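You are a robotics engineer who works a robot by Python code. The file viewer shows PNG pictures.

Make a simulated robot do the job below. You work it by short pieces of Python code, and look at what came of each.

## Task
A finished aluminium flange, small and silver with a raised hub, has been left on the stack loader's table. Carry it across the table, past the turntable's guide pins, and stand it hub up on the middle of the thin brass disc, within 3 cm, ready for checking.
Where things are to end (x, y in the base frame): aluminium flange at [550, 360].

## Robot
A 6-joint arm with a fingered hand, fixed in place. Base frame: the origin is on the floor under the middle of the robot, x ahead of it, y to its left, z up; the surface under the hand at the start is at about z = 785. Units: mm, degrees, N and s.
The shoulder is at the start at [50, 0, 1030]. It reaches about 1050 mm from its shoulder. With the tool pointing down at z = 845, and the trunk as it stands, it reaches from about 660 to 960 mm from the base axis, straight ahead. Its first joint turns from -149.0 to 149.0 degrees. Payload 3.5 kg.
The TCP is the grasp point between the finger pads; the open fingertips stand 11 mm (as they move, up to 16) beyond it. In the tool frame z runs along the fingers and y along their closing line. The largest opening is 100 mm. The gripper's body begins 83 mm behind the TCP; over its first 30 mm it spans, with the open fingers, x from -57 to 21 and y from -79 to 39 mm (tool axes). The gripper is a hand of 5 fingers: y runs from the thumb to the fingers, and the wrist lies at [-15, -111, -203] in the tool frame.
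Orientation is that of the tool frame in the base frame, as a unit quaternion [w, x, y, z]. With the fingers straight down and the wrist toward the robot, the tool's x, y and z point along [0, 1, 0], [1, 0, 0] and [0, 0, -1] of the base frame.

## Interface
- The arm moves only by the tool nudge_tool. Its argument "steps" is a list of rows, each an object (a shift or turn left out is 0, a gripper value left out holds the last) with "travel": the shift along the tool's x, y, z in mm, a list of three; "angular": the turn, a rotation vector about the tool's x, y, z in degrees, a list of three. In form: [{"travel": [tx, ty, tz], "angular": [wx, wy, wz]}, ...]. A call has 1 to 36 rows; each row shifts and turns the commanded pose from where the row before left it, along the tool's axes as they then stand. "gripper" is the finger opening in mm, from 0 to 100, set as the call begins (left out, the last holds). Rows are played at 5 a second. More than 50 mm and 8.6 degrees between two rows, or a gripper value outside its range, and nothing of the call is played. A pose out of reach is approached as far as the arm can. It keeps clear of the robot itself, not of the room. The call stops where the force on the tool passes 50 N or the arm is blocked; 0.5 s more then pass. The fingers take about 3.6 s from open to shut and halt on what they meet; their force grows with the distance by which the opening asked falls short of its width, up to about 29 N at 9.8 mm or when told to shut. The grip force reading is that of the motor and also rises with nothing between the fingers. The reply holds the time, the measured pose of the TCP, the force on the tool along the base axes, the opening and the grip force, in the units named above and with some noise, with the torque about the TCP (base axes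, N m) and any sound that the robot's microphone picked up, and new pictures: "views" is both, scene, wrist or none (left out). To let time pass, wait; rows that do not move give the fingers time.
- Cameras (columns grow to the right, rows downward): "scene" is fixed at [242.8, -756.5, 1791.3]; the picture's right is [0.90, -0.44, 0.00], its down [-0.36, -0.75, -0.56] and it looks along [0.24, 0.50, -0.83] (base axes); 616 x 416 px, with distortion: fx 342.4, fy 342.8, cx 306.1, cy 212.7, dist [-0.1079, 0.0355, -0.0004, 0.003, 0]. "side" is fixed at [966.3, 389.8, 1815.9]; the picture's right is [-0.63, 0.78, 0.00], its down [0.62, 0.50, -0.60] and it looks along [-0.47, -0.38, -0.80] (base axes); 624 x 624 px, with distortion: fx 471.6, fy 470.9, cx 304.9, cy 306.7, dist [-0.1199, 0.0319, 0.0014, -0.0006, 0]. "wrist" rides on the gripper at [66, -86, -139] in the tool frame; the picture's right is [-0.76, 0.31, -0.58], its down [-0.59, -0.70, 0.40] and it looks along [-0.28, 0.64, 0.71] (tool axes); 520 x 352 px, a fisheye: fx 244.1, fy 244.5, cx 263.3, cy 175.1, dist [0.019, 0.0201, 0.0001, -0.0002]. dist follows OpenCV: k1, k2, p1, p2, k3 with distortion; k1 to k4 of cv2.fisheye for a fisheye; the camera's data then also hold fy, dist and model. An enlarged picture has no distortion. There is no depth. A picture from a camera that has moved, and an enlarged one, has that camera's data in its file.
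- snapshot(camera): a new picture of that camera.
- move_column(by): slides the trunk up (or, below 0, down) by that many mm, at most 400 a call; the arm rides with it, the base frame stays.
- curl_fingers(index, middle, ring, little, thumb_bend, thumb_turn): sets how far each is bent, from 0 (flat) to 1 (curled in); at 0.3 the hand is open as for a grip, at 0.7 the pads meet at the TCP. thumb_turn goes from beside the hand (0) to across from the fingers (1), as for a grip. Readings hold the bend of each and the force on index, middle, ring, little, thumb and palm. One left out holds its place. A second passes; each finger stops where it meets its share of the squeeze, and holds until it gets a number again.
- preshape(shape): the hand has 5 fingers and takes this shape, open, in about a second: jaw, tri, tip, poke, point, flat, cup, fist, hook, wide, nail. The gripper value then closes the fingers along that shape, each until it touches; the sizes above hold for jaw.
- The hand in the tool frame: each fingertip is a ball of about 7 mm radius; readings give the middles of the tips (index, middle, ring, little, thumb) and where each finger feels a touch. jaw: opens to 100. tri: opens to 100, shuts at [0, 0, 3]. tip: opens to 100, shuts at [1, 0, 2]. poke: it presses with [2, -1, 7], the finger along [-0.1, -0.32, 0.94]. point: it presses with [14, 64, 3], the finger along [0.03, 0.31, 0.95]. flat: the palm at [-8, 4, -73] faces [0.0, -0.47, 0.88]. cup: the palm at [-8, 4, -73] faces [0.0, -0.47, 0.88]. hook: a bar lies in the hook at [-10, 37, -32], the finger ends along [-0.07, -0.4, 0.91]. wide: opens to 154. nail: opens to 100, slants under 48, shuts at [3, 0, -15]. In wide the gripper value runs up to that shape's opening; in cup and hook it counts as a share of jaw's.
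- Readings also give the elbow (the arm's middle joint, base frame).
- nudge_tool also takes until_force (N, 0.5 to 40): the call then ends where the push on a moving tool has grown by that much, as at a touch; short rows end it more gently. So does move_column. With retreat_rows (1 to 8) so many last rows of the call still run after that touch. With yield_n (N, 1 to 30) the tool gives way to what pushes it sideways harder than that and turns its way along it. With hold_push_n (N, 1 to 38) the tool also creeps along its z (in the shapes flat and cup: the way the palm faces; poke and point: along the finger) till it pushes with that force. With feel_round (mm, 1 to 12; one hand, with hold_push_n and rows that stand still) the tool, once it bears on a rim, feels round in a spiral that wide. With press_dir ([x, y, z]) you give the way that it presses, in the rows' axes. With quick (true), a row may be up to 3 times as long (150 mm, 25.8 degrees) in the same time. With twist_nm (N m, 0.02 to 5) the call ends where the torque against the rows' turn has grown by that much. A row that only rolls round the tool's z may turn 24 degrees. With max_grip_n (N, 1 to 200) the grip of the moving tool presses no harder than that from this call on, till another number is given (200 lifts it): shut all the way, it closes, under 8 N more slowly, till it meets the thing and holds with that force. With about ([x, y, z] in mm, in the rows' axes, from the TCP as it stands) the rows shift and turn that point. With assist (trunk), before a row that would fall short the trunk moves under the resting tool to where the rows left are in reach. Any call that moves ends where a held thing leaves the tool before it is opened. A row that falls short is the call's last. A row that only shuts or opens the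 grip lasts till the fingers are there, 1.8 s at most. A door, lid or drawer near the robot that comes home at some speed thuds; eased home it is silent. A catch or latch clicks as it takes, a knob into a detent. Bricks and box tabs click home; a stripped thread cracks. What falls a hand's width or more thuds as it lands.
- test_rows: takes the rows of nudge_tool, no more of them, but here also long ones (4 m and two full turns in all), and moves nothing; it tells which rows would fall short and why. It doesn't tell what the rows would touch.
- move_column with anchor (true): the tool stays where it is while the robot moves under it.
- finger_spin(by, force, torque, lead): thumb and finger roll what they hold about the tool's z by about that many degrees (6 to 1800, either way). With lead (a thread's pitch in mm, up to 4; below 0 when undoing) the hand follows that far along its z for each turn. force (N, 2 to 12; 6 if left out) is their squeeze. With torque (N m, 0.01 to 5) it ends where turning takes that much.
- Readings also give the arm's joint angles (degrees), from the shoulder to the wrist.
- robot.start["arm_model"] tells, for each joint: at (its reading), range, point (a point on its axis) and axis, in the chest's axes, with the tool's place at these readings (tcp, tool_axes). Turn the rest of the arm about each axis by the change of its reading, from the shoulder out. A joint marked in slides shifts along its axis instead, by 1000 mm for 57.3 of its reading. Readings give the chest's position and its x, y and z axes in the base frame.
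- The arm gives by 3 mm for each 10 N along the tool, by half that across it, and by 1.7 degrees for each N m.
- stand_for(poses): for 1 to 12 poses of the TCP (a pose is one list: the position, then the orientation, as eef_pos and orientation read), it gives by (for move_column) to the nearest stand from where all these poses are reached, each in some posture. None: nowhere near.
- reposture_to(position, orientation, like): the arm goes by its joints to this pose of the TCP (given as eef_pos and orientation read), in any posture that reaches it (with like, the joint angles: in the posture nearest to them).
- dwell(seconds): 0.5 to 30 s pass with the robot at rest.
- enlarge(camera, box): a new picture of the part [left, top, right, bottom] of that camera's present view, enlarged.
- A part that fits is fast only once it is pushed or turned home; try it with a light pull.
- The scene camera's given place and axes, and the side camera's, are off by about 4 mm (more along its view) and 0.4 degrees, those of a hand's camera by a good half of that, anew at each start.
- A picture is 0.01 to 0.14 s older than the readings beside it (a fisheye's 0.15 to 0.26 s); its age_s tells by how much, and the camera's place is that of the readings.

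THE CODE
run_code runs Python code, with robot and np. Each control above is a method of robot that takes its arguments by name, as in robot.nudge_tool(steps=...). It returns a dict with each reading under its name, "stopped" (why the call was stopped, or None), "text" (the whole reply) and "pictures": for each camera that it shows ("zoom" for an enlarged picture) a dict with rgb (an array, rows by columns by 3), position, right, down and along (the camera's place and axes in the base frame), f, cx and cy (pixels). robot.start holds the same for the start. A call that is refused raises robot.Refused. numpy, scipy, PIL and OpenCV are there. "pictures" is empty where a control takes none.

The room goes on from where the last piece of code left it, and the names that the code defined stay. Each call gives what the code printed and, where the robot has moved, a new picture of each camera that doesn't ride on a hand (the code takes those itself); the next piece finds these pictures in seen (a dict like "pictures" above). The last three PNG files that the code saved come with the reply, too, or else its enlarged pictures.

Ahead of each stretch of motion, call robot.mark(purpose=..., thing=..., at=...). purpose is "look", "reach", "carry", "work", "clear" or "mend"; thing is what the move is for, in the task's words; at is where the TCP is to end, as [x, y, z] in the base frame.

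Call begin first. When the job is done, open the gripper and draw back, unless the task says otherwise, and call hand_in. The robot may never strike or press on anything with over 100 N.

Request:
begin()

```text
The code runs in /workdir/runs/start0.
clock: 0.0
eef_pos: [420.5, -454.1, 976.2]
orientation: [0.001, 0.707, 0.707, 0.001]
contact_force: [0.7, 0.6, -0.4]
torque: [0.04, -0.01, -0.02]
finger_gap: 100.1
grip_force: 0.1
shape: jaw
bend: [0.3, 0.3, 0.3, 0.3, 0.3, 0.98]
finger forces: [0.0, 0.0, 0.0, 0.0, 0.1, 0.0]
fingertips: [[6.4, 55.9, 0.2], [-10.7, 56.9, 3.3], [-28.0, 57.4, -0.8], [-42.6, 52.7, -21.8], [0.0, -58.6, 2.7]]
joint angles: [60.8, 105.7, 0.0, 4.4, 31.8, -86.2, -57.4]
elbow: [266.7, -383.4, 1154.6]
trunk travel left (down, up): [-525.0, 185.0]
chest position: [-1.7, -0.2, 1029.3]
chest axes: [[1.0, -0.0004, 0.0012], [0.0004, 1.0, 0.0004], [-0.0012, -0.0004, 1.0]]
at 0 s; pictures: scene, side
```

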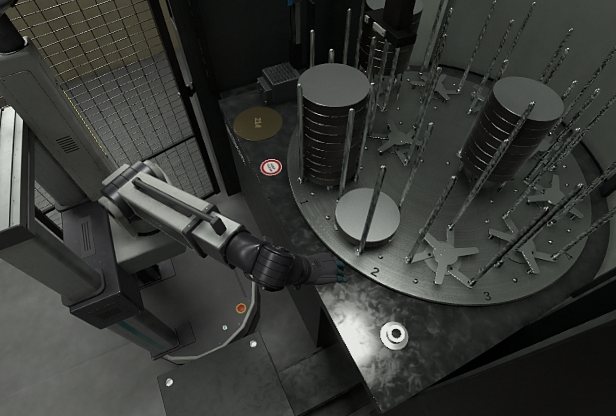

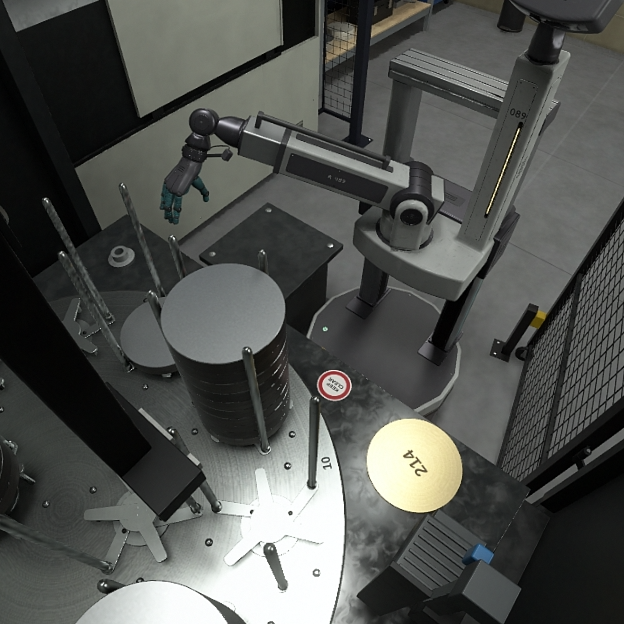

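```python
from PIL import Image
import cv2
print(robot.start.keys())
print(robot.start['arm_model'])
for k,v in robot.start['pictures'].items():
    print(k,{a:b for a,b in v.items() if a!='rgb'})
z1=robot.enlarge(camera='scene',box=[364,310,424,360])
z2=robot.enlarge(camera='side',box=[92,227,152,287])
w=robot.snapshot(camera='wrist')
for i,z in enumerate([z1,z2]):
    p=z['pictures']['zoom']; print({a:b for a,b in p.items() if a!='rgb'},p['rgb'].shape)
    Image.fromarray(p['rgb']).save(f'z{i}.png')
p=w['pictures']['wrist']; print({a:b for a,b in p.items() if a!='rgb'})
Image.fromarray(p['rgb']).resize((1040,704),Image.LANCZOS).save('w.png')
```

```text
dict_keys(['stopped', 'text', 'clock', 'eef_pos', 'orientation', 'contact_force', 'torque', 'finger_gap', 'grip_force', 'shape', 'bend', 'finger forces', 'fingertips', 'joint angles', 'elbow', 'trunk travel left (down, up)', 'chest position', 'chest axes', 'pictures', 'arm_model'])
{'at': [60.82, 105.66, 0.0, 4.39, 31.76, -86.16, -57.38], 'range': [[-147.0, 147.0], [38.0, 138.0], [0.0, 0.0], [0.0, 19.0], [-164.0, 164.0], [-115.0, 115.0], [-172.0, 172.0]], 'point': [[51.1, 0.3, -129.8], [51.3, 0.4, 0.2], [220.4, -302.2, 97.3], [265.8, -383.4, 123.4], [265.8, -383.4, 123.4], [312.7, -467.4, 150.4], [351.8, -467.4, 98.4]], 'axis': [[-0.0012, -0.0004, -1.0], [-0.8731, -0.4876, 0.0013], [0.0, 0.0, 0.0], [0.4698, -0.8405, 0.2697], [0.4698, -0.8405, 0.2697], [-0.6737, -0.5389, -0.5058], [0.6007, -0.0005, -0.7995]], 'slides': [False, False, False, True, False, False, False], 'tcp': [423.7, -452.5, -52.7], 'tool_axes': [[0.0005, 1.0, -0.0003], [1.0, -0.0005, -0.0014], [-0.0014, -0.0003, -1.0]]}
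scene {'position': array([ 242.8, -756.5, 1791.3]), 'right': array([ 0.9003, -0.4352,  0.    ]), 'down': array([-0.3606, -0.746 , -0.5598]), 'along': array([ 0.2436,  0.504 , -0.8286]), 'f': 342.4, 'cx': 306.1, 'cy': 212.7, 'fy': 342.8, 'dist': array([-0.1079,  0.0355, -0.0004,  0.003 ,  0.    ]), 'model': 'radial', 'age_s': 0.045}
wrist {'position': array([ 333.7, -386.3, 1116. ]), 'right': array([ 0.3064, -0.7577,  0.5763]), 'down': array([-0.7036, -0.588 , -0.3989]), 'along': array([ 0.6411, -0.2831, -0.7133]), 'f': 244.1, 'cx': 263.3, 'cy': 175.1, 'fy': 244.5, 'dist': array([ 0.019 ,  0.0201,  0.0001, -0.0002]), 'model': 'fisheye', 'age_s': 0.202}
side {'position': array([ 966.3,  389.8, 1815.9]), 'right': array([-0.6298,  0.7768,  0.    ]), 'down': array([ 0.6205,  0.5031, -0.6015]), 'along': array([-0.4673, -0.3788, -0.7989]), 'f': 471.6, 'cx': 304.9, 'cy': 306.7, 'fy': 470.9, 'dist': array([-0.1199,  0.0319,  0.0014, -0.0006,  0.    ]), 'model': 'radial', 'age_s': 0.056}
{'position': array([ 242.8, -756.5, 1791.3]), 'right': array([ 0.9003, -0.4352,  0.    ]), 'down': array([-0.3606, -0.746 , -0.5598]), 'along': array([ 0.2436,  0.504 , -0.8286]), 'f': 2678.0, 'cx': -394.2, 'cy': -768.3, 'age_s': 0.045} (417, 616, 3)
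{'position': array([ 966.3,  389.8, 1815.9]), 'right': array([-0.6298,  0.7768,  0.    ]), 'down': array([ 0.6205,  0.5031, -0.6015]), 'along': array([-0.4673, -0.3788, -0.7989]), 'f': 4594.0, 'cx': 2131.8, 'cy': 810.0, 'age_s': 0.056} (624, 624, 3)
{'position': array([ 333.7, -386.3, 1116. ]), 'right': array([ 0.3064, -0.7577,  0.5763]), 'down': array([-0.7036, -0.588 , -0.3989]), 'along': array([ 0.6411, -0.2831, -0.7133]), 'f': 244.1, 'cx': 263.3, 'cy': 175.1, 'fy': 244.5, 'dist': array([ 0.019 ,  0.0201,  0.0001, -0.0002]), 'model': 'fisheye', 'age_s': 0.202}
at 0 s; pictures: z0.png, z1.png, w.png
```

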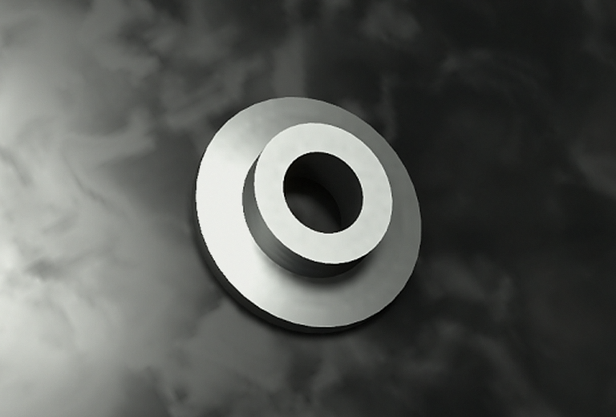

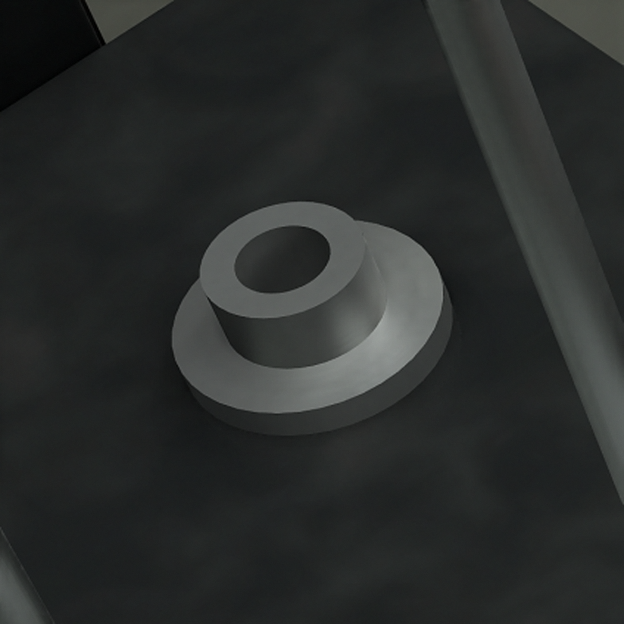

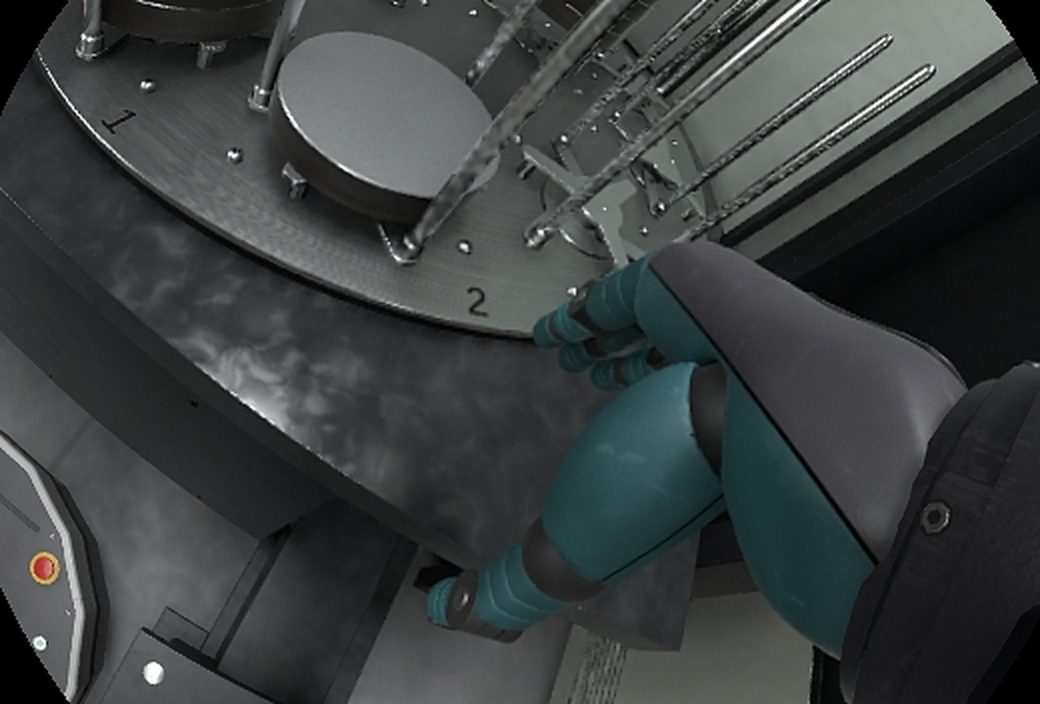

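```python
from scipy.spatial.transform import Rotation as Rot
from scipy.optimize import least_squares
def ray(p,u,v):
    f=p['f'];fy=p.get('fy',f)
    K=np.array([[f,0,p['cx']],[0,fy,p['cy']],[0,0,1.]])
    pt=np.array([[[u,v]]],float)
    if p.get('model')=='fisheye': n=cv2.fisheye.undistortPoints(pt,K,np.array(p['dist'],float))[0,0]
    elif 'dist' in p: n=cv2.undistortPoints(pt,K,np.array(p['dist'],float))[0,0]
    else: n=np.array([(u-p['cx'])/f,(v-p['cy'])/fy])
    d=n[0]*np.array(p['right'])+n[1]*np.array(p['down'])+np.array(p['along'])
    return np.array(p['position'],float),d/np.linalg.norm(d)
def proj(p,X):
    X=np.atleast_2d(np.array(X,float))-p['position']
    c=np.stack([X@p['right'],X@p['down'],X@p['along']],1)
    f=p['f'];fy=p.get('fy',f)
    K=np.array([[f,0,p['cx']],[0,fy,p['cy']],[0,0,1.]])
    if p.get('model')=='fisheye': return cv2.fisheye.projectPoints(c[None],np.zeros(3),np.zeros(3),K,np.array(p['dist'],float))[0][0]
    return cv2.projectPoints(c,np.zeros(3),np.zeros(3),K,np.array(p.get('dist',np.zeros(5)),float))[0][:,0]
def tri(*rs):
    A=np.zeros((3,3));b=np.zeros(3)
    for o,d in rs:
        M=np.eye(3)-np.outer(d,d);A+=M;b+=M@o
    X=np.linalg.solve(A,b)
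    return X.round(1),[round(float(np.linalg.norm(np.cross(X-o,d))),1) for o,d in rs]
def onz(p,u,v,z):
    o,d=ray(p,u,v);return o+d*(z-o[2])/d[2]
A=z1['pictures']['zoom'];B=z2['pictures']['zoom']
print('hub top',tri(ray(A,323,193),ray(B,282.5,259.5)))
print('plate top',tri(ray(A,308.5,212),ray(B,307.5,316)))
def fitc(p,pts,z):
    P=np.array([onz(p,u,v,z)[:2] for u,v in pts])
    r=least_squares(lambda c:np.linalg.norm(P-c[:2],axis=1)-c[2],[*P.mean(0),20]);return r.x.round(1),np.abs(r.fun).max().round(2)
for z in (815,820,825):
  print(z,fitc(A,[(254,185),(316,123),(392,200),(330,263)],z),fitc(B,[(200,272),(300,202),(365,246),(262,318)],z))
for z in (790,795,800):
  print(z,fitc(A,[(196,198),(292,97),(421,228),(325,327)],z),fitc(B,[(172,337),(278,412),(443,293),(360,220)],z))
print(fitc(B,[(188,388),(290,435),(453,317),(400,402)],785))
S=robot.start['pictures']['scene'];D=robot.start['pictures']['side'];W0=robot.start['pictures']['wrist']
z3=robot.enlarge(camera='scene',box=[210,10,450,270])['pictures']['zoom']
z4=robot.enlarge(camera='side',box=[290,350,560,620])['pictures']['zoom']
z5=robot.enlarge(camera='side',box=[20,160,340,480])['pictures']['zoom']
for n,z in zip('abc',(z3,z4,z5)):
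    print(z['rgb'].shape)
    im=(255*(z['rgb']/255.)**0.7).astype('uint8')
    Image.fromarray(im).resize((im.shape[1]*2,im.shape[0]*2),Image.LANCZOS).save(n+'.png')
```

```text
hub top (array([ 574.5, -642. ,  821. ]), [3.5, 3.5])
plate top (array([ 574.6, -642.4,  796.3]), [3.5, 3.5])
815 (array([ 579.9, -642.7,   24.1]), np.float64(0.04)) (array([ 569.5, -645.5,   24. ]), np.float64(0.06))
820 (array([ 578.1, -643.3,   24. ]), np.float64(0.04)) (array([ 571.4, -640.3,   23.9]), np.float64(0.06))
825 (array([ 576.4, -643.9,   23.9]), np.float64(0.04)) (array([ 573.4, -635.1,   23.7]), np.float64(0.06))
790 (array([ 580.2, -642.6,   40.3]), np.float64(0.01)) (array([ 568.9, -646.7,   40.1]), np.float64(0.02))
795 (array([ 578.5, -643.1,   40.1]), np.float64(0.01)) (array([ 570.8, -641.7,   39.9]), np.float64(0.02))
800 (array([ 576.8, -643.7,   39.9]), np.float64(0.01)) (array([ 572.8, -636.6,   39.7]), np.float64(0.02))
(array([ 571. , -641.3,   40.1]), np.float64(0.44))
(417, 616, 3)
(624, 624, 3)
(624, 624, 3)
at 0 s; pictures: a.png, b.png, c.png
```

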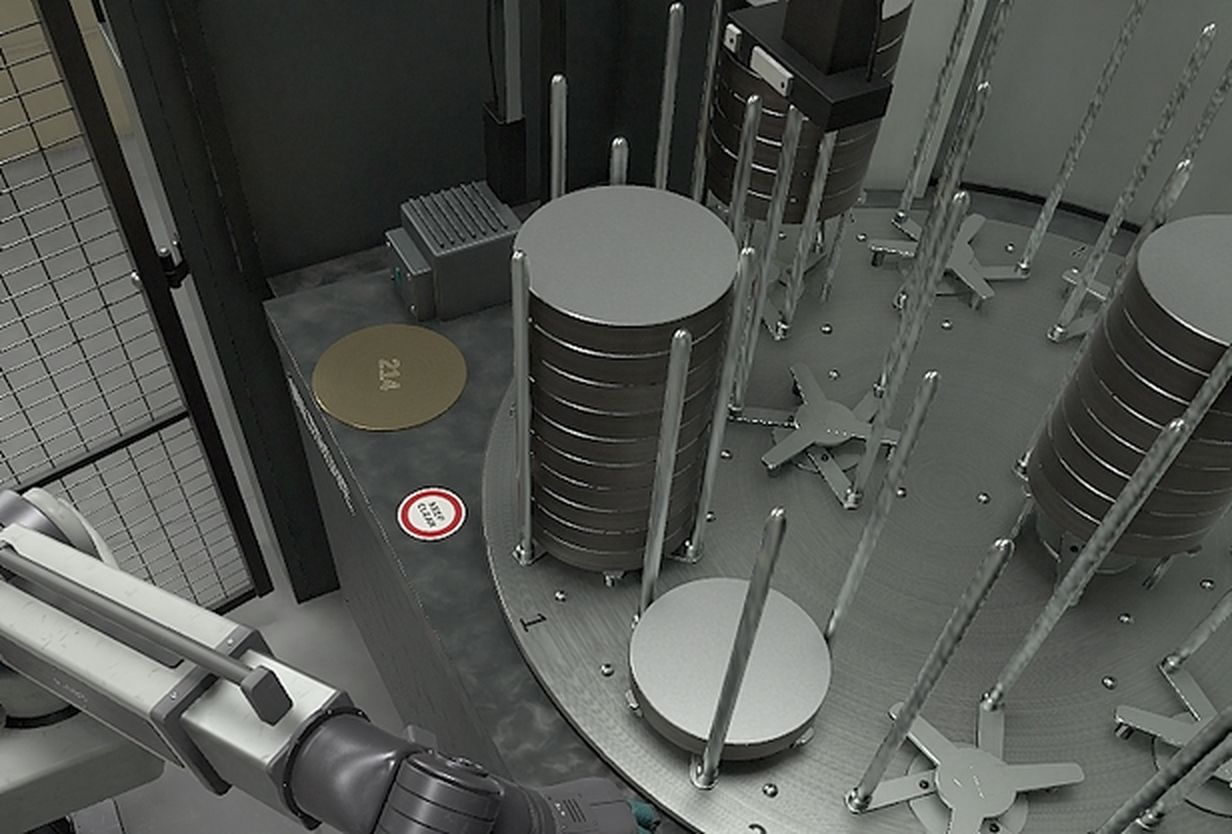

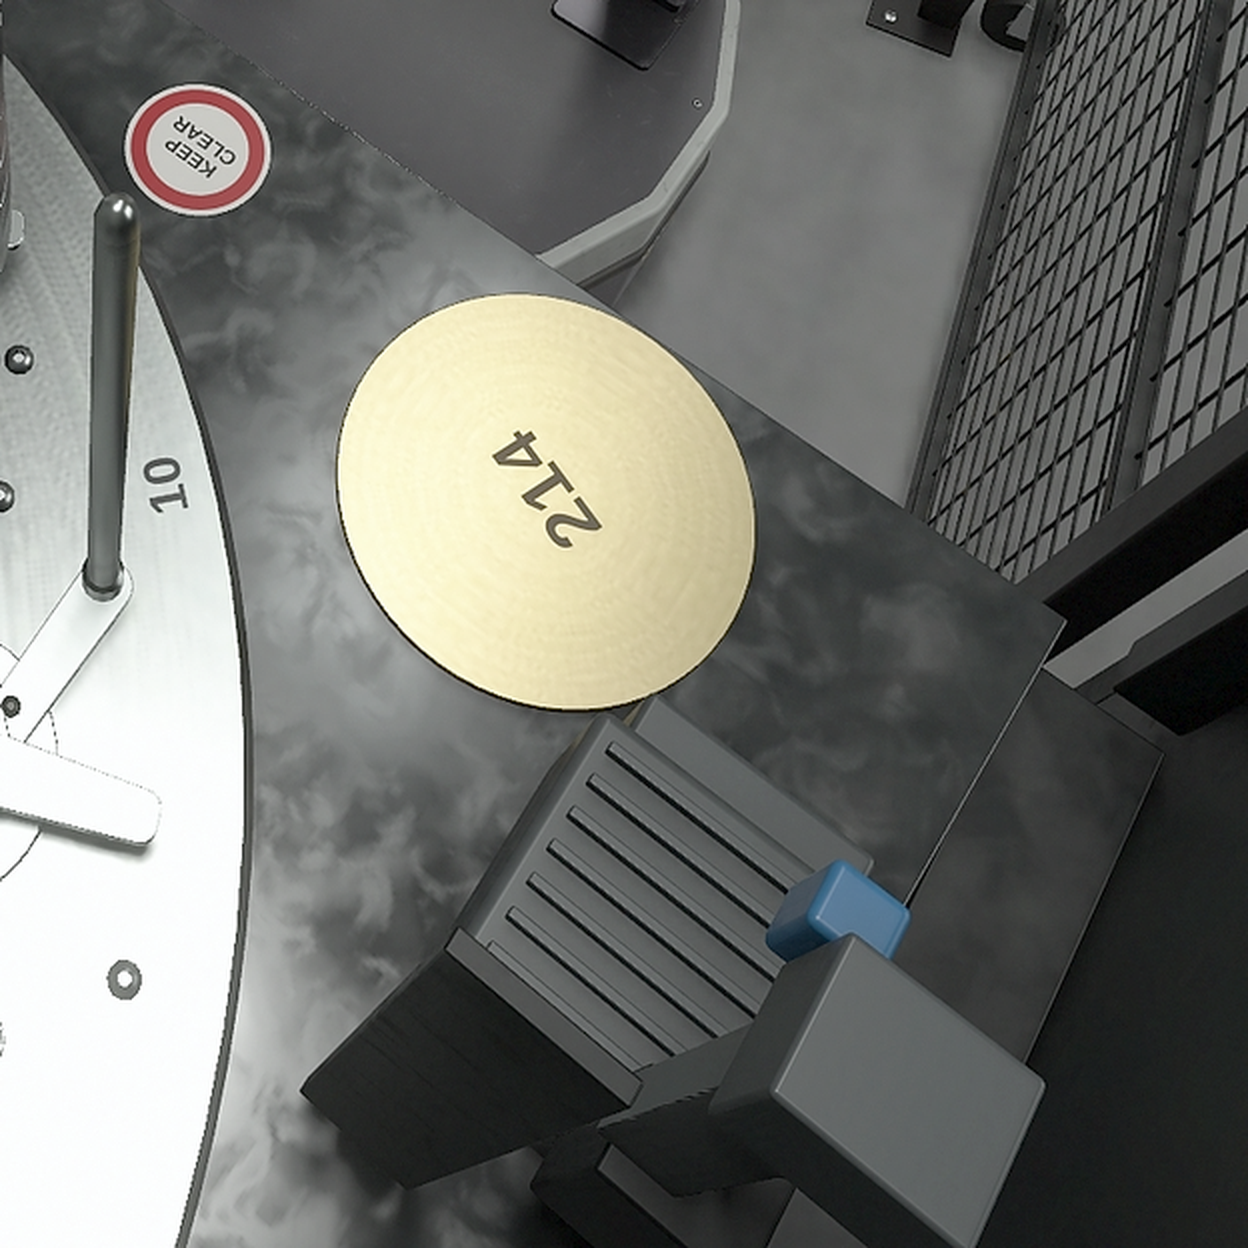

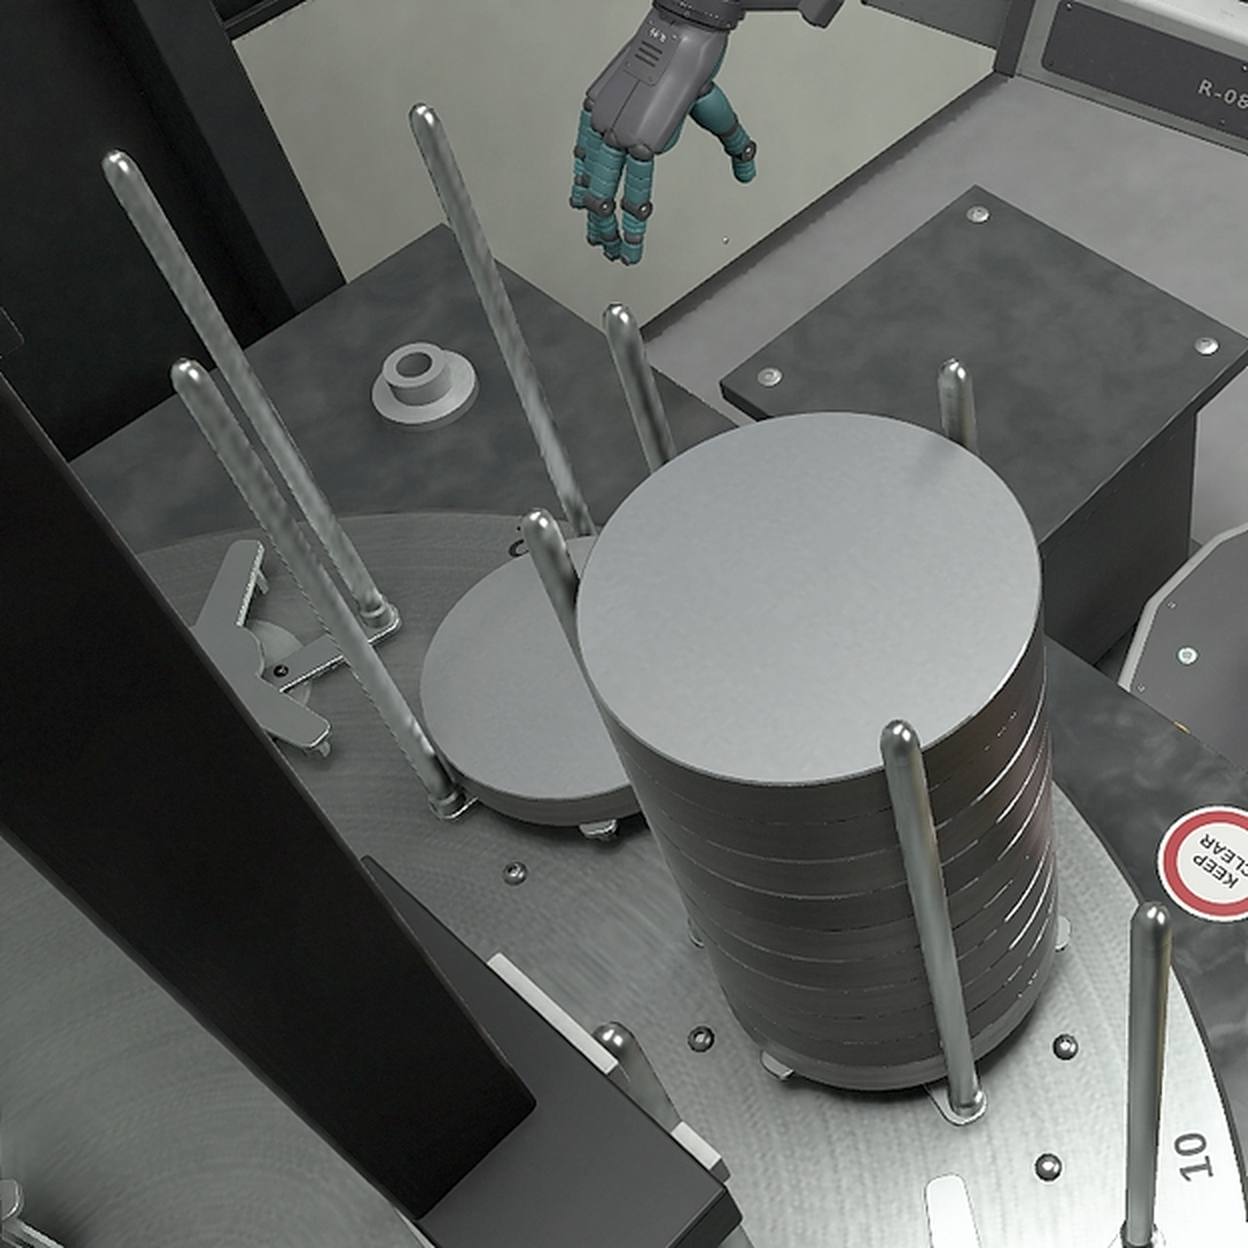

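```python
h=lambda p,u,v: ray(p,(u-.5)/2,(v-.5)/2)
print('disc',tri(h(z3,390,377),h(z4,546,498)))
print('keep',tri(h(z3,432,513),h(z4,198,149)))
pins={'1a':((520,256),(954,370)),'1b':((619,144),(900,735)),'1c':((747,254),(538,522)),'2a':((681,336),(617,315)),'2b':((778,514),(422,114)),'2c':((931,377),(185,371)),'3a':((1004,545),(116,161)),'10a':((558,79),(1151,917))}
for k,(a,b) in pins.items(): print(k,tri(h(z3,*a),h(z5,*b)))
print('stack',tri(h(z3,627,254),h(z5,809,592)))
print('discfit',fitc(z4,np.array([(336,470),(520,293),(755,530),(570,709)])/2,787),fitc(z3,np.array([(313,383),(395,324),(467,370),(385,429)])/2,787))
for n,(u,v) in {'edge1':(300,105),'edge2':(1063,622),'edge3':(1163,752)}.items(): print(n,onz(z4,u/2,v/2,785))
for n,(u,v) in {'corner':(443,224),'edge':(70,462),'e':(720,410)}.items(): print(n,onz(z5,u/2,v/2,785))
print('motor',tri(h(z3,437,255),h(z4,607,714)),tri(h(z3,413,270),h(z4,655,697)))
print('post',tri(h(z3,499,124),h(z4,715,1110)))
for n,(u,v) in {'fpost':(300,603),'fpost2':(338,590),'f3':(270,592)}.items(): print(n,onz(z3,u/2,v/2,0))
# fingertips check
R0=Rot.from_quat(np.roll(robot.start['orientation'],-1)).as_matrix();p0=np.array(robot.start['eef_pos'])
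tips=np.array(robot.start['fingertips'])@R0.T+p0
print(tips,proj(z5,tips)*2+.5)
z6=robot.enlarge(camera='scene',box=[0,0,400,400])['pictures']['zoom']
z7=robot.enlarge(camera='side',box=[150,90,270,230])['pictures']['zoom']
z8=robot.enlarge(camera='scene',box=[220,220,360,310])['pictures']['zoom']
for n,z in zip('abc',(z6,z7,z8)):
    im=(255*(z['rgb']/255.)**0.6).astype('uint8')
    im=cv2.resize(im,None,fx=2,fy=2,interpolation=cv2.INTER_CUBIC)
    for u,v in proj(z,tips)*2+.5: cv2.circle(im,(int(u),int(v)),3,(255,0,0),-1)
    Image.fromarray(im).save(n+'.png')
```

```text
disc (array([552.6, 367.6, 787. ]), [0.3, 0.3])
keep (array([507.3, 107.9, 788.8]), [1.5, 1.5])
1a (array([ 575.5,  -24.6, 1223.5]), [1.3, 1.3])
1b (array([ 736.8,   92.9, 1222.9]), [0.9, 0.9])
1c (array([ 756.7, -106.5, 1221.4]), [1.4, 1.4])
2a (array([ 649.6, -176.5, 1222. ]), [1.2, 1.2])
2b (array([ 614.4, -374. , 1221.9]), [2.0, 2.0])
2c (array([ 802.2, -305.9, 1222.4]), [1.5, 1.5])
3a (array([ 739.3, -467.5, 1222.4]), [2.8, 2.8])
10a (array([ 735.8,  221.2, 1225.3]), [0.2, 0.2])
stack (array([ 691.6,  -12. , 1181.7]), [1.2, 1.2])
discfit (array([548.6, 364.4, 107. ]), np.float64(0.06)) (array([555.3, 371.1, 107.7]), np.float64(0.22))
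edge1 [443.67225039 137.1539354  785.        ]
edge2 [442.63327825 599.8775511  785.        ]
edge3 [470.18507931 660.90221497 785.        ]
corner [ 435.86950522 -795.19343236  785.        ]
edge [ 792.05485707 -799.45065127  785.        ]
e [ 434.68900764 -445.48021744  785.        ]
motor (array([663.1, 438.2, 903.4]), [0.5, 0.5]) (array([633.3, 453.5, 878.3]), [1.5, 1.5])
post (array([ 792.1,  520.8, 1015.3]), [5.9, 5.9])
fpost [369.00240934 672.02138241   0.        ]
fpost2 [453.22540179 669.80737734   0.        ]
f3 [320.75250651 727.8776729    0.        ]
[[ 476.4003421  -447.7         976.15813344]
 [ 477.40910753 -464.8         973.06097469]
 [ 477.89750725 -482.1         977.16237271]
 [ 473.13812024 -496.7         998.1489931 ]
 [ 361.90787236 -454.1         973.33424027]] [[625.36848019 258.93463478]
 [609.02641215 252.44672022]
 [590.85169278 237.88447422]
 [575.11270783 202.77525149]
 [739.03477822 174.47412198]]
at 0 s; pictures: a.png, b.png, c.png
```

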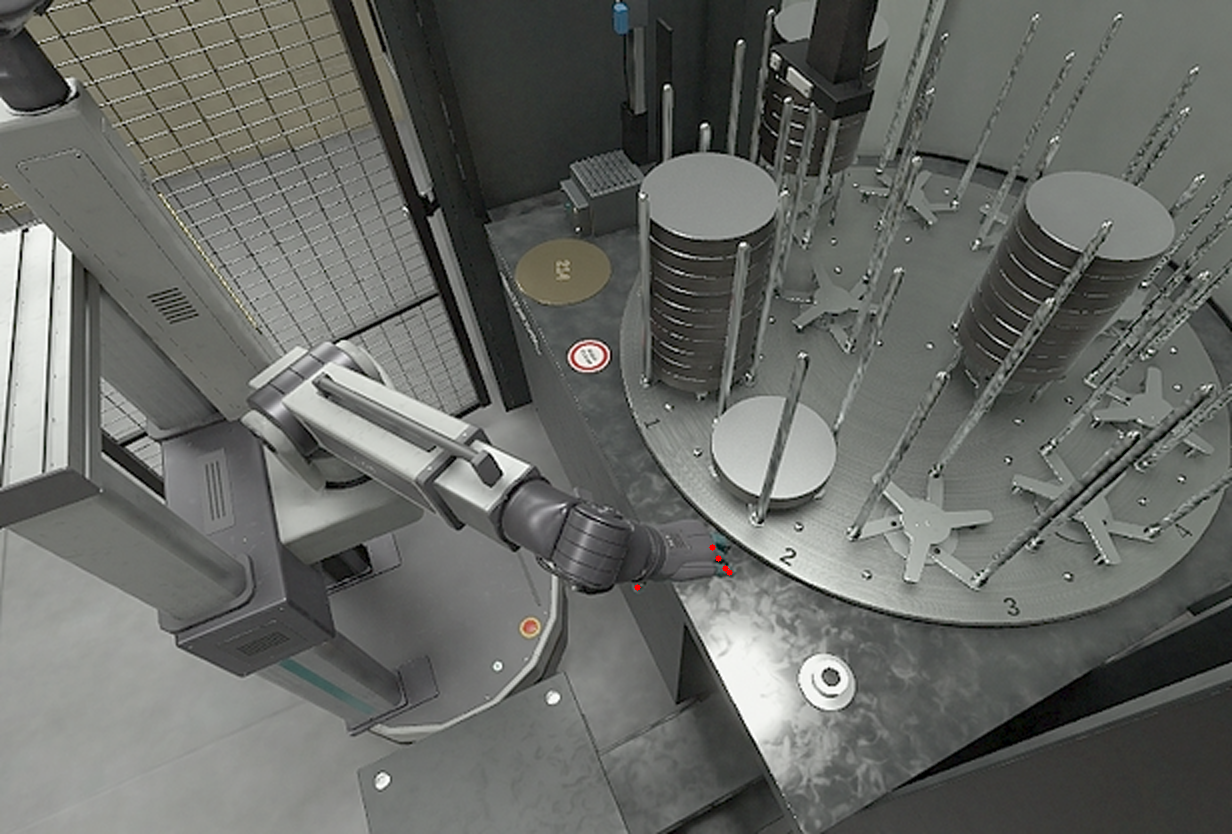

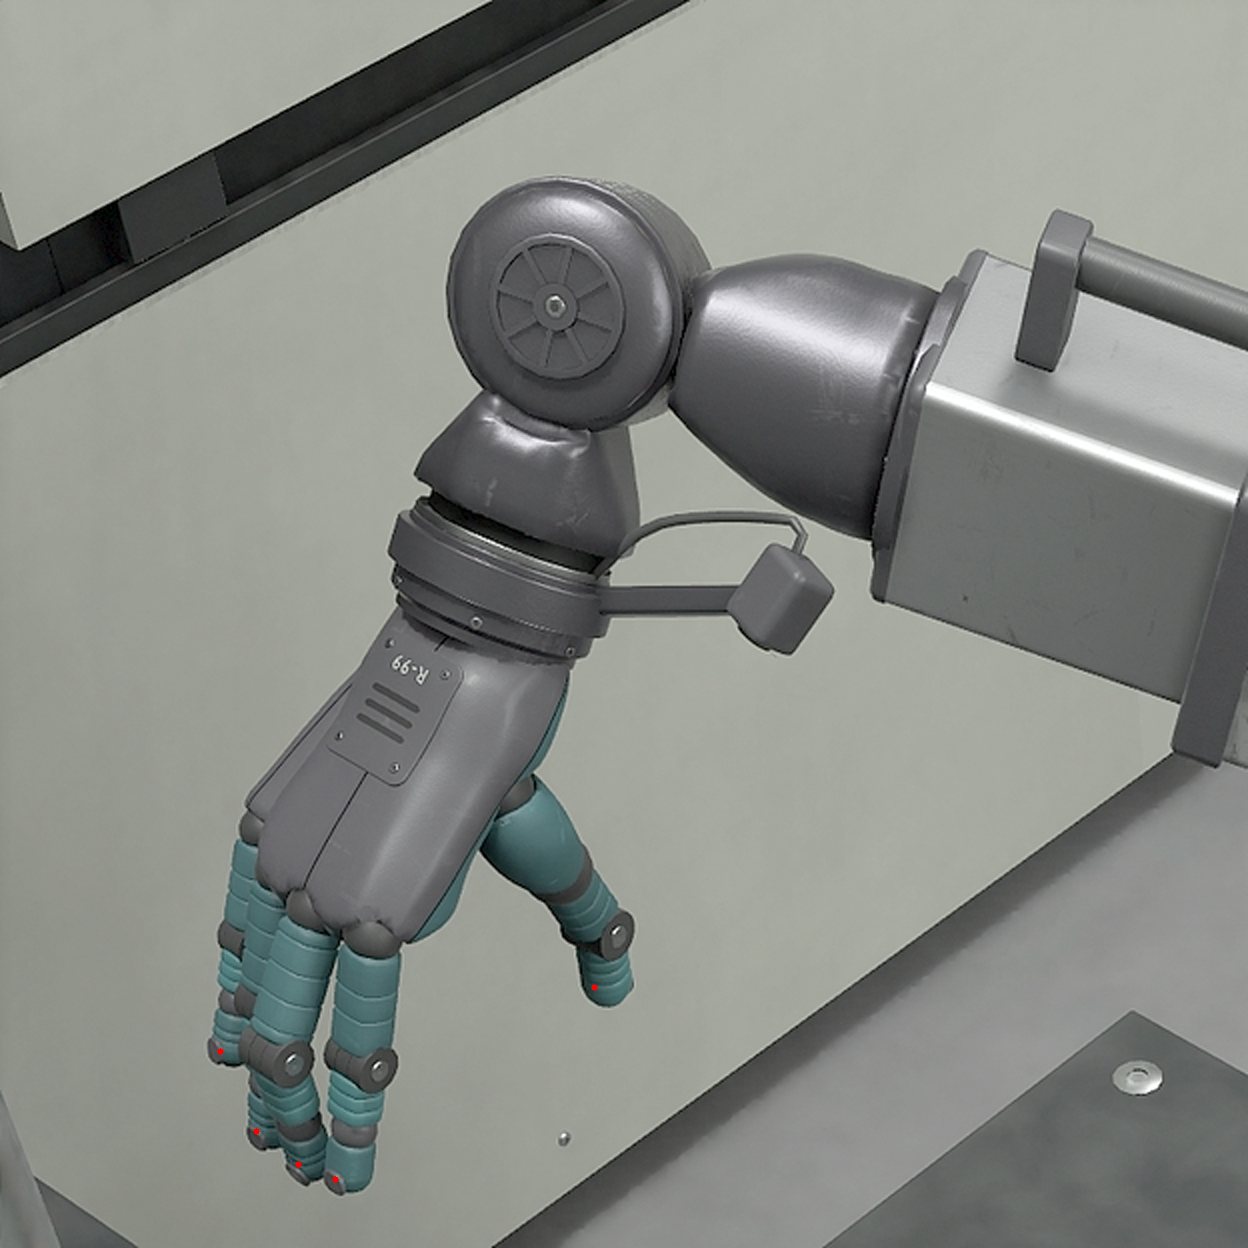

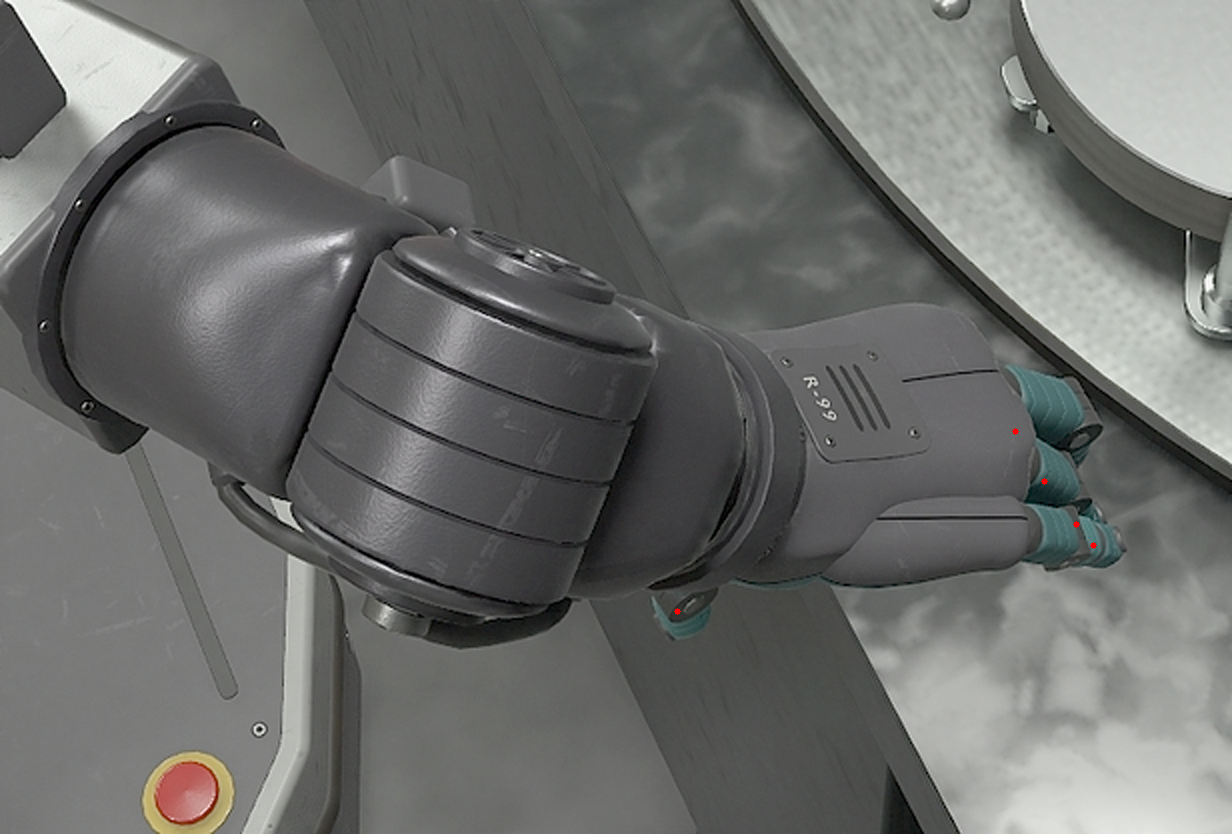

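```python
from scipy.interpolate import CubicSpline,PchipInterpolator
Rd=np.array([[0,1,0],[1,0,0],[0,0,-1.]])
def RY(a): return Rot.from_euler('z',a,degrees=True).as_matrix()@Rd
am=robot.start['arm_model']
def fk(q,chest):
    R=np.eye(3);t=np.zeros(3)
    for i in range(7):
        a=np.array(am['axis'][i]);p=np.array(am['point'][i]);d=q[i]-am['at'][i]
        if not a.any(): continue
        a=a/np.linalg.norm(a)
        if am['slides'][i]: Ri=np.eye(3);ti=a*d*1000/57.3
        else: Ri=Rot.from_rotvec(a*np.radians(d)).as_matrix();ti=p-Ri@p
        t=R@ti+t;R=R@Ri
    return R@np.array(am['tcp'])+t+chest,R@np.array(am['tool_axes']).T
ch=np.array(robot.start['chest position'])
def ik(p,R,q0):
    def f(q):
        a,b=fk(q,ch);return np.r_[a-p,200*Rot.from_matrix(b@R.T).as_rotvec(),q[2]]
    return least_squares(f,q0).x
PINS=np.array([[575.5,-24.6],[736.8,92.9],[756.7,-106.5],[649.6,-176.5],[614.4,-374],[802,-306],[739,-467.5],[736,221]])
cyl=[(x,y,9,1230) for x,y in PINS]+[(692,-12,108,1185)]
sph=[((0,0,22),41),((6,35,-10),14),((10,40,-45),16),((-28,57,0),12),((-43,54,-21),12),((-15,0,-90),42),((0,-50,-40),20),((-15,-55,-130),45),((-15,-111,-203),62),((66,-90,-145),24)]
def clear(p,R):
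    S_=[(p+R@np.array(c),r) for c,r in sph]
    w=p+R@np.array([-15,-111,-203]);s=ch+[51,0,0];u=(w-s)/np.linalg.norm(w-s)
    S_+=[(w-u*k,80) for k in (120,180,240,300)]
    best=(1e9,)
    for i,(c,r) in enumerate(S_):
        for j,(x,y,rr,zt) in enumerate(cyl):
            d=np.hypot(max(np.hypot(c[0]-x,c[1]-y)-rr,0),max(c[2]-zt,0))-r
            if d<best[0]: best=(round(d),i,j)
    return best
def rows_from(p,R,poses):
    out=[]
    for P,Q in poses:
        out.append({'travel':(R.T@(P-p)).round(3).tolist(),'angular':np.degrees(Rot.from_matrix(R.T@Q).as_rotvec()).round(3).tolist()});p,R=P,Q
    return out
def sample(way,n,ramp=3):
    way=np.array(way,float);s=np.r_[0,np.cumsum(np.linalg.norm(np.diff(way[:,:3],axis=0),axis=1))]
    cs=PchipInterpolator(s,way);ss=np.linspace(0,s[-1],2000);X=cs(ss)
    L=np.r_[0,np.cumsum(np.linalg.norm(np.diff(X[:,:3],axis=0),axis=1))]
    v=np.array([min(1,(i+1)/(ramp+1),(n-i)/(ramp+1)) for i in range(n)]);l=np.cumsum(v)/v.sum()*L[-1]
    return [(x[:3],RY(x[3])) for x in cs(np.interp(l,L,ss))]
Y=-70
app=sample([[*p0,0],[520,-580,945,-48],[575,-642,875,Y]],13,2)
way=[[575,-642,814,Y],[572,-638,865,Y],[520,-480,1015,Y],[478,-270,1125,Y],[474,-110,1153,Y],[476,20,1135,Y],[500,200,1025,Y],[546,345,890,Y],[550,360,840,Y]]
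car=sample(way,36)
q=np.array(am['at'])
for P,Q in app+car:
    q=ik(P,Q,q);print(P.round(),q.round(1),clear(P,Q))
print(robot.test_rows(steps=rows_from(p0,R0,app))['text'])
print(robot.test_rows(steps=rows_from(p0,R0,[app[-1],(np.array([575,-642,812.]),RY(Y))]+car[2:-1]+[(np.array([550,360,812.]),RY(Y))]))['text'])
print([ (round(np.linalg.norm(r['travel'])),round(np.linalg.norm(r['angular']),1)) for r in rows_from(p0,R0,app)])
```

```text
[ 426. -461.  976.] [ 60.7 105.5  -0.    4.6  31.  -84.7 -55.3] (143, 2, 4)
[ 436. -474.  975.] [ 60.  105.2   0.    5.   28.8 -81.6 -50.5] (143, 2, 4)
[ 451. -494.  973.] [ 58.8 104.7  -0.    5.6  25.2 -77.2 -43. ] (147, 2, 4)
[ 466. -513.  969.] [ 57.6 104.   -0.    6.4  21.  -73.3 -35.2] (154, 0, 4)
[ 481. -532.  964.] [ 56.2 103.1   0.    7.2  16.4 -69.8 -27.1] (154, 9, 4)
[ 496. -551.  957.] [ 54.9 102.2   0.    8.   11.5 -66.9 -18.8] (133, 9, 4)
[ 511. -569.  950.] [ 53.6 101.2   0.    9.    6.4 -64.7 -10.3] (116, 9, 4)
[ 526. -587.  941.] [ 52.4 100.1  -0.   10.1   1.3 -63.1  -2. ] (106, 9, 4)
[ 540. -603.  928.] [ 51.3  98.7  -0.   11.1  -3.4 -61.8   5.7] (104, 9, 4)
[ 552. -617.  912.] [ 50.4  97.1   0.   12.   -7.5 -60.8  12.6] (108, 9, 4)
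[ 564. -630.  894.] [ 49.6  95.5  -0.   12.9 -11.2 -60.1  18.9] (111, 10, 4)
[ 571. -638.  881.] [ 49.1  94.4  -0.   13.6 -13.4 -59.7  22.7] (102, 10, 4)
[ 575. -642.  875.] [ 48.9  93.9  -0.   13.9 -14.5 -59.6  24.6] (98, 10, 4)
[ 575. -642.  824.] [ 48.9  89.8  -0.   13.7 -15.1 -55.6  25.8] (99, 10, 4)
[ 574. -641.  843.] [ 48.9  91.4  -0.   13.7 -14.9 -57.1  25.4] (99, 10, 4)
[ 571. -637.  872.] [ 48.9  93.7  -0.   13.5 -14.5 -59.4  24.7] (100, 10, 4)
[ 564. -620.  906.] [ 48.4  96.6  -0.   12.7 -14.4 -62.3  24.4] (101, 10, 4)
[ 555. -594.  934.] [ 47.5  99.1  -0.   11.4 -14.6 -65.   24.6] (83, 9, 4)
[ 545. -565.  958.] [ 46.4 101.6   0.   10.1 -15.  -67.6  25.1] (59, 9, 4)
[ 535. -533.  980.] [ 45.1 104.   -0.    8.7 -15.6 -70.3  25.8] (38, 9, 4)
[ 526. -502. 1000.] [ 43.5 106.6   0.    7.5 -16.2 -73.2  26.5] (28, 9, 4)
[ 517. -470. 1022.] [ 41.8 109.3   0.    6.3 -17.  -76.3  27.4] (34, 9, 4)
[ 509. -439. 1043.] [ 39.8 112.3  -0.    5.3 -17.9 -79.7  28.3] (52, 9, 4)
[ 501. -406. 1064.] [ 37.6 115.2  -0.    4.4 -18.9 -83.1  29.2] (68, 0, 4)
[ 493. -373. 1083.] [ 35.  118.2   0.    3.5 -20.2 -86.7  30.4] (72, 0, 4)
[ 486. -339. 1100.] [ 32.  121.2   0.    2.8 -21.7 -90.4  31.9] (80, 2, 4)
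[ 481. -303. 1115.] [ 28.3 123.8  -0.    2.2 -23.6 -94.1  33.7] (92, 2, 4)
[ 478. -266. 1126.] [ 23.9 126.1  -0.    1.7 -25.9 -97.6  36. ] (111, 2, 4)
[ 476. -228. 1136.] [  19.   128.     0.     1.3  -28.4 -101.1   38.7] (96, 9, 0)
[ 475. -190. 1144.] [  13.7  129.6   -0.     1.1  -31.1 -104.6   41.5] (77, 9, 0)
[ 474. -151. 1150.] [   8.   130.8   -0.     0.9  -33.9 -107.9   44.7] (67, 9, 0)
[ 474. -112. 1153.] [   2.   131.3    0.     0.9  -36.6 -110.9   48.3] (69, 9, 0)
[ 474.  -73. 1151.] [  -4.   131.1   -0.     0.9  -39.1 -113.5   52.3] (62, 0, 0)
[ 475.  -34. 1146.] [  -9.8  130.2   -0.     0.9  -41.1 -115.7   56.6] (51, 0, 0)
[ 476.    4. 1139.] [ -15.4  128.9    0.     1.   -42.6 -117.6   61.2] (52, 2, 0)
[ 477.   42. 1129.] [ -20.6  127.1    0.     1.3  -43.5 -119.    66. ] (57, 2, 0)
[ 480.   77. 1113.] [ -25.   124.5   -0.     1.5  -43.6 -119.6   71. ] (73, 2, 8)
[ 484.  110. 1092.] [ -28.7  121.4    0.     1.8  -43.2 -119.6   76. ] (81, 2, 8)
[ 489.  142. 1070.] [ -31.9  118.1   -0.     2.1  -42.3 -119.    80.9] (92, 2, 8)
[ 495.  173. 1046.] [ -34.7  114.7   -0.     2.6  -41.3 -118.1   85.6] (106, 2, 8)
[ 501.  203. 1023.] [ -37.2  111.4    0.     3.3  -40.3 -117.2   90. ] (123, 2, 8)
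[ 508.  234. 1000.] [ -39.3  108.3    0.     4.2  -39.2 -116.1   94. ] (142, 2, 8)
[518. 265. 978.] [ -41.1  105.3    0.     5.3  -38.2 -114.8   97.6] (160, 3, 8)
[528. 294. 954.] [ -42.7  102.4    0.     6.5  -37.3 -113.4  100.8] (164, 2, 7)
[538. 321. 927.] [ -43.9   99.5   -0.     7.7  -36.4 -111.8  103.8] (162, 2, 7)
[545. 342. 895.] [ -44.9   96.3   -0.     8.6  -35.5 -109.8  106.6] (164, 2, 7)
[548. 353. 868.] [ -45.4   93.8    0.     9.   -34.9 -108.   108.5] (167, 2, 7)
[550. 358. 850.] [ -45.6   92.1   -0.     9.2  -34.6 -106.8  109.7] (168, 2, 7)
[550. 360. 840.] [ -45.7   91.3   -0.     9.3  -34.4 -106.1  110.3] (169, 2, 7)
every row is in reach
fingertips at the last pose, as now bent (base frame): [[601.0, -690.0, 875.0], [586.0, -698.0, 871.0], [570.0, -704.0, 875.0], [554.0, -705.0, 896.0], [557.0, -586.0, 872.0]]
would fall short: row 22, 23, 24, 25, 26, 27, 28, 29 (row 22: joint 5 at its end (1 is at the shoulder); short by 40.0 mm and 1.0 degrees; another posture of the arm reaches the last pose; with assist the robot looks for a place from which the rows are in reach)
fingertips at the last pose, as now bent (base frame): [[576.0, 312.0, 813.0], [561.0, 304.0, 809.0], [545.0, 298.0, 813.0], [529.0, 297.0, 834.0], [532.0, 416.0, 810.0]]
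[(8, np.float64(2.6)), (17, np.float64(5.2)), (25, np.float64(7.6)), (25, np.float64(7.5)), (25, np.float64(7.3)), (25, np.float64(7.1)), (25, np.float64(6.8)), (25, np.float64(6.5)), (25, np.float64(5.8)), (25, np.float64(5.1)), (25, np.float64(4.5)), (17, np.float64(2.7)), (8, np.float64(1.3))]
at 0 s; pictures: scene, side
```

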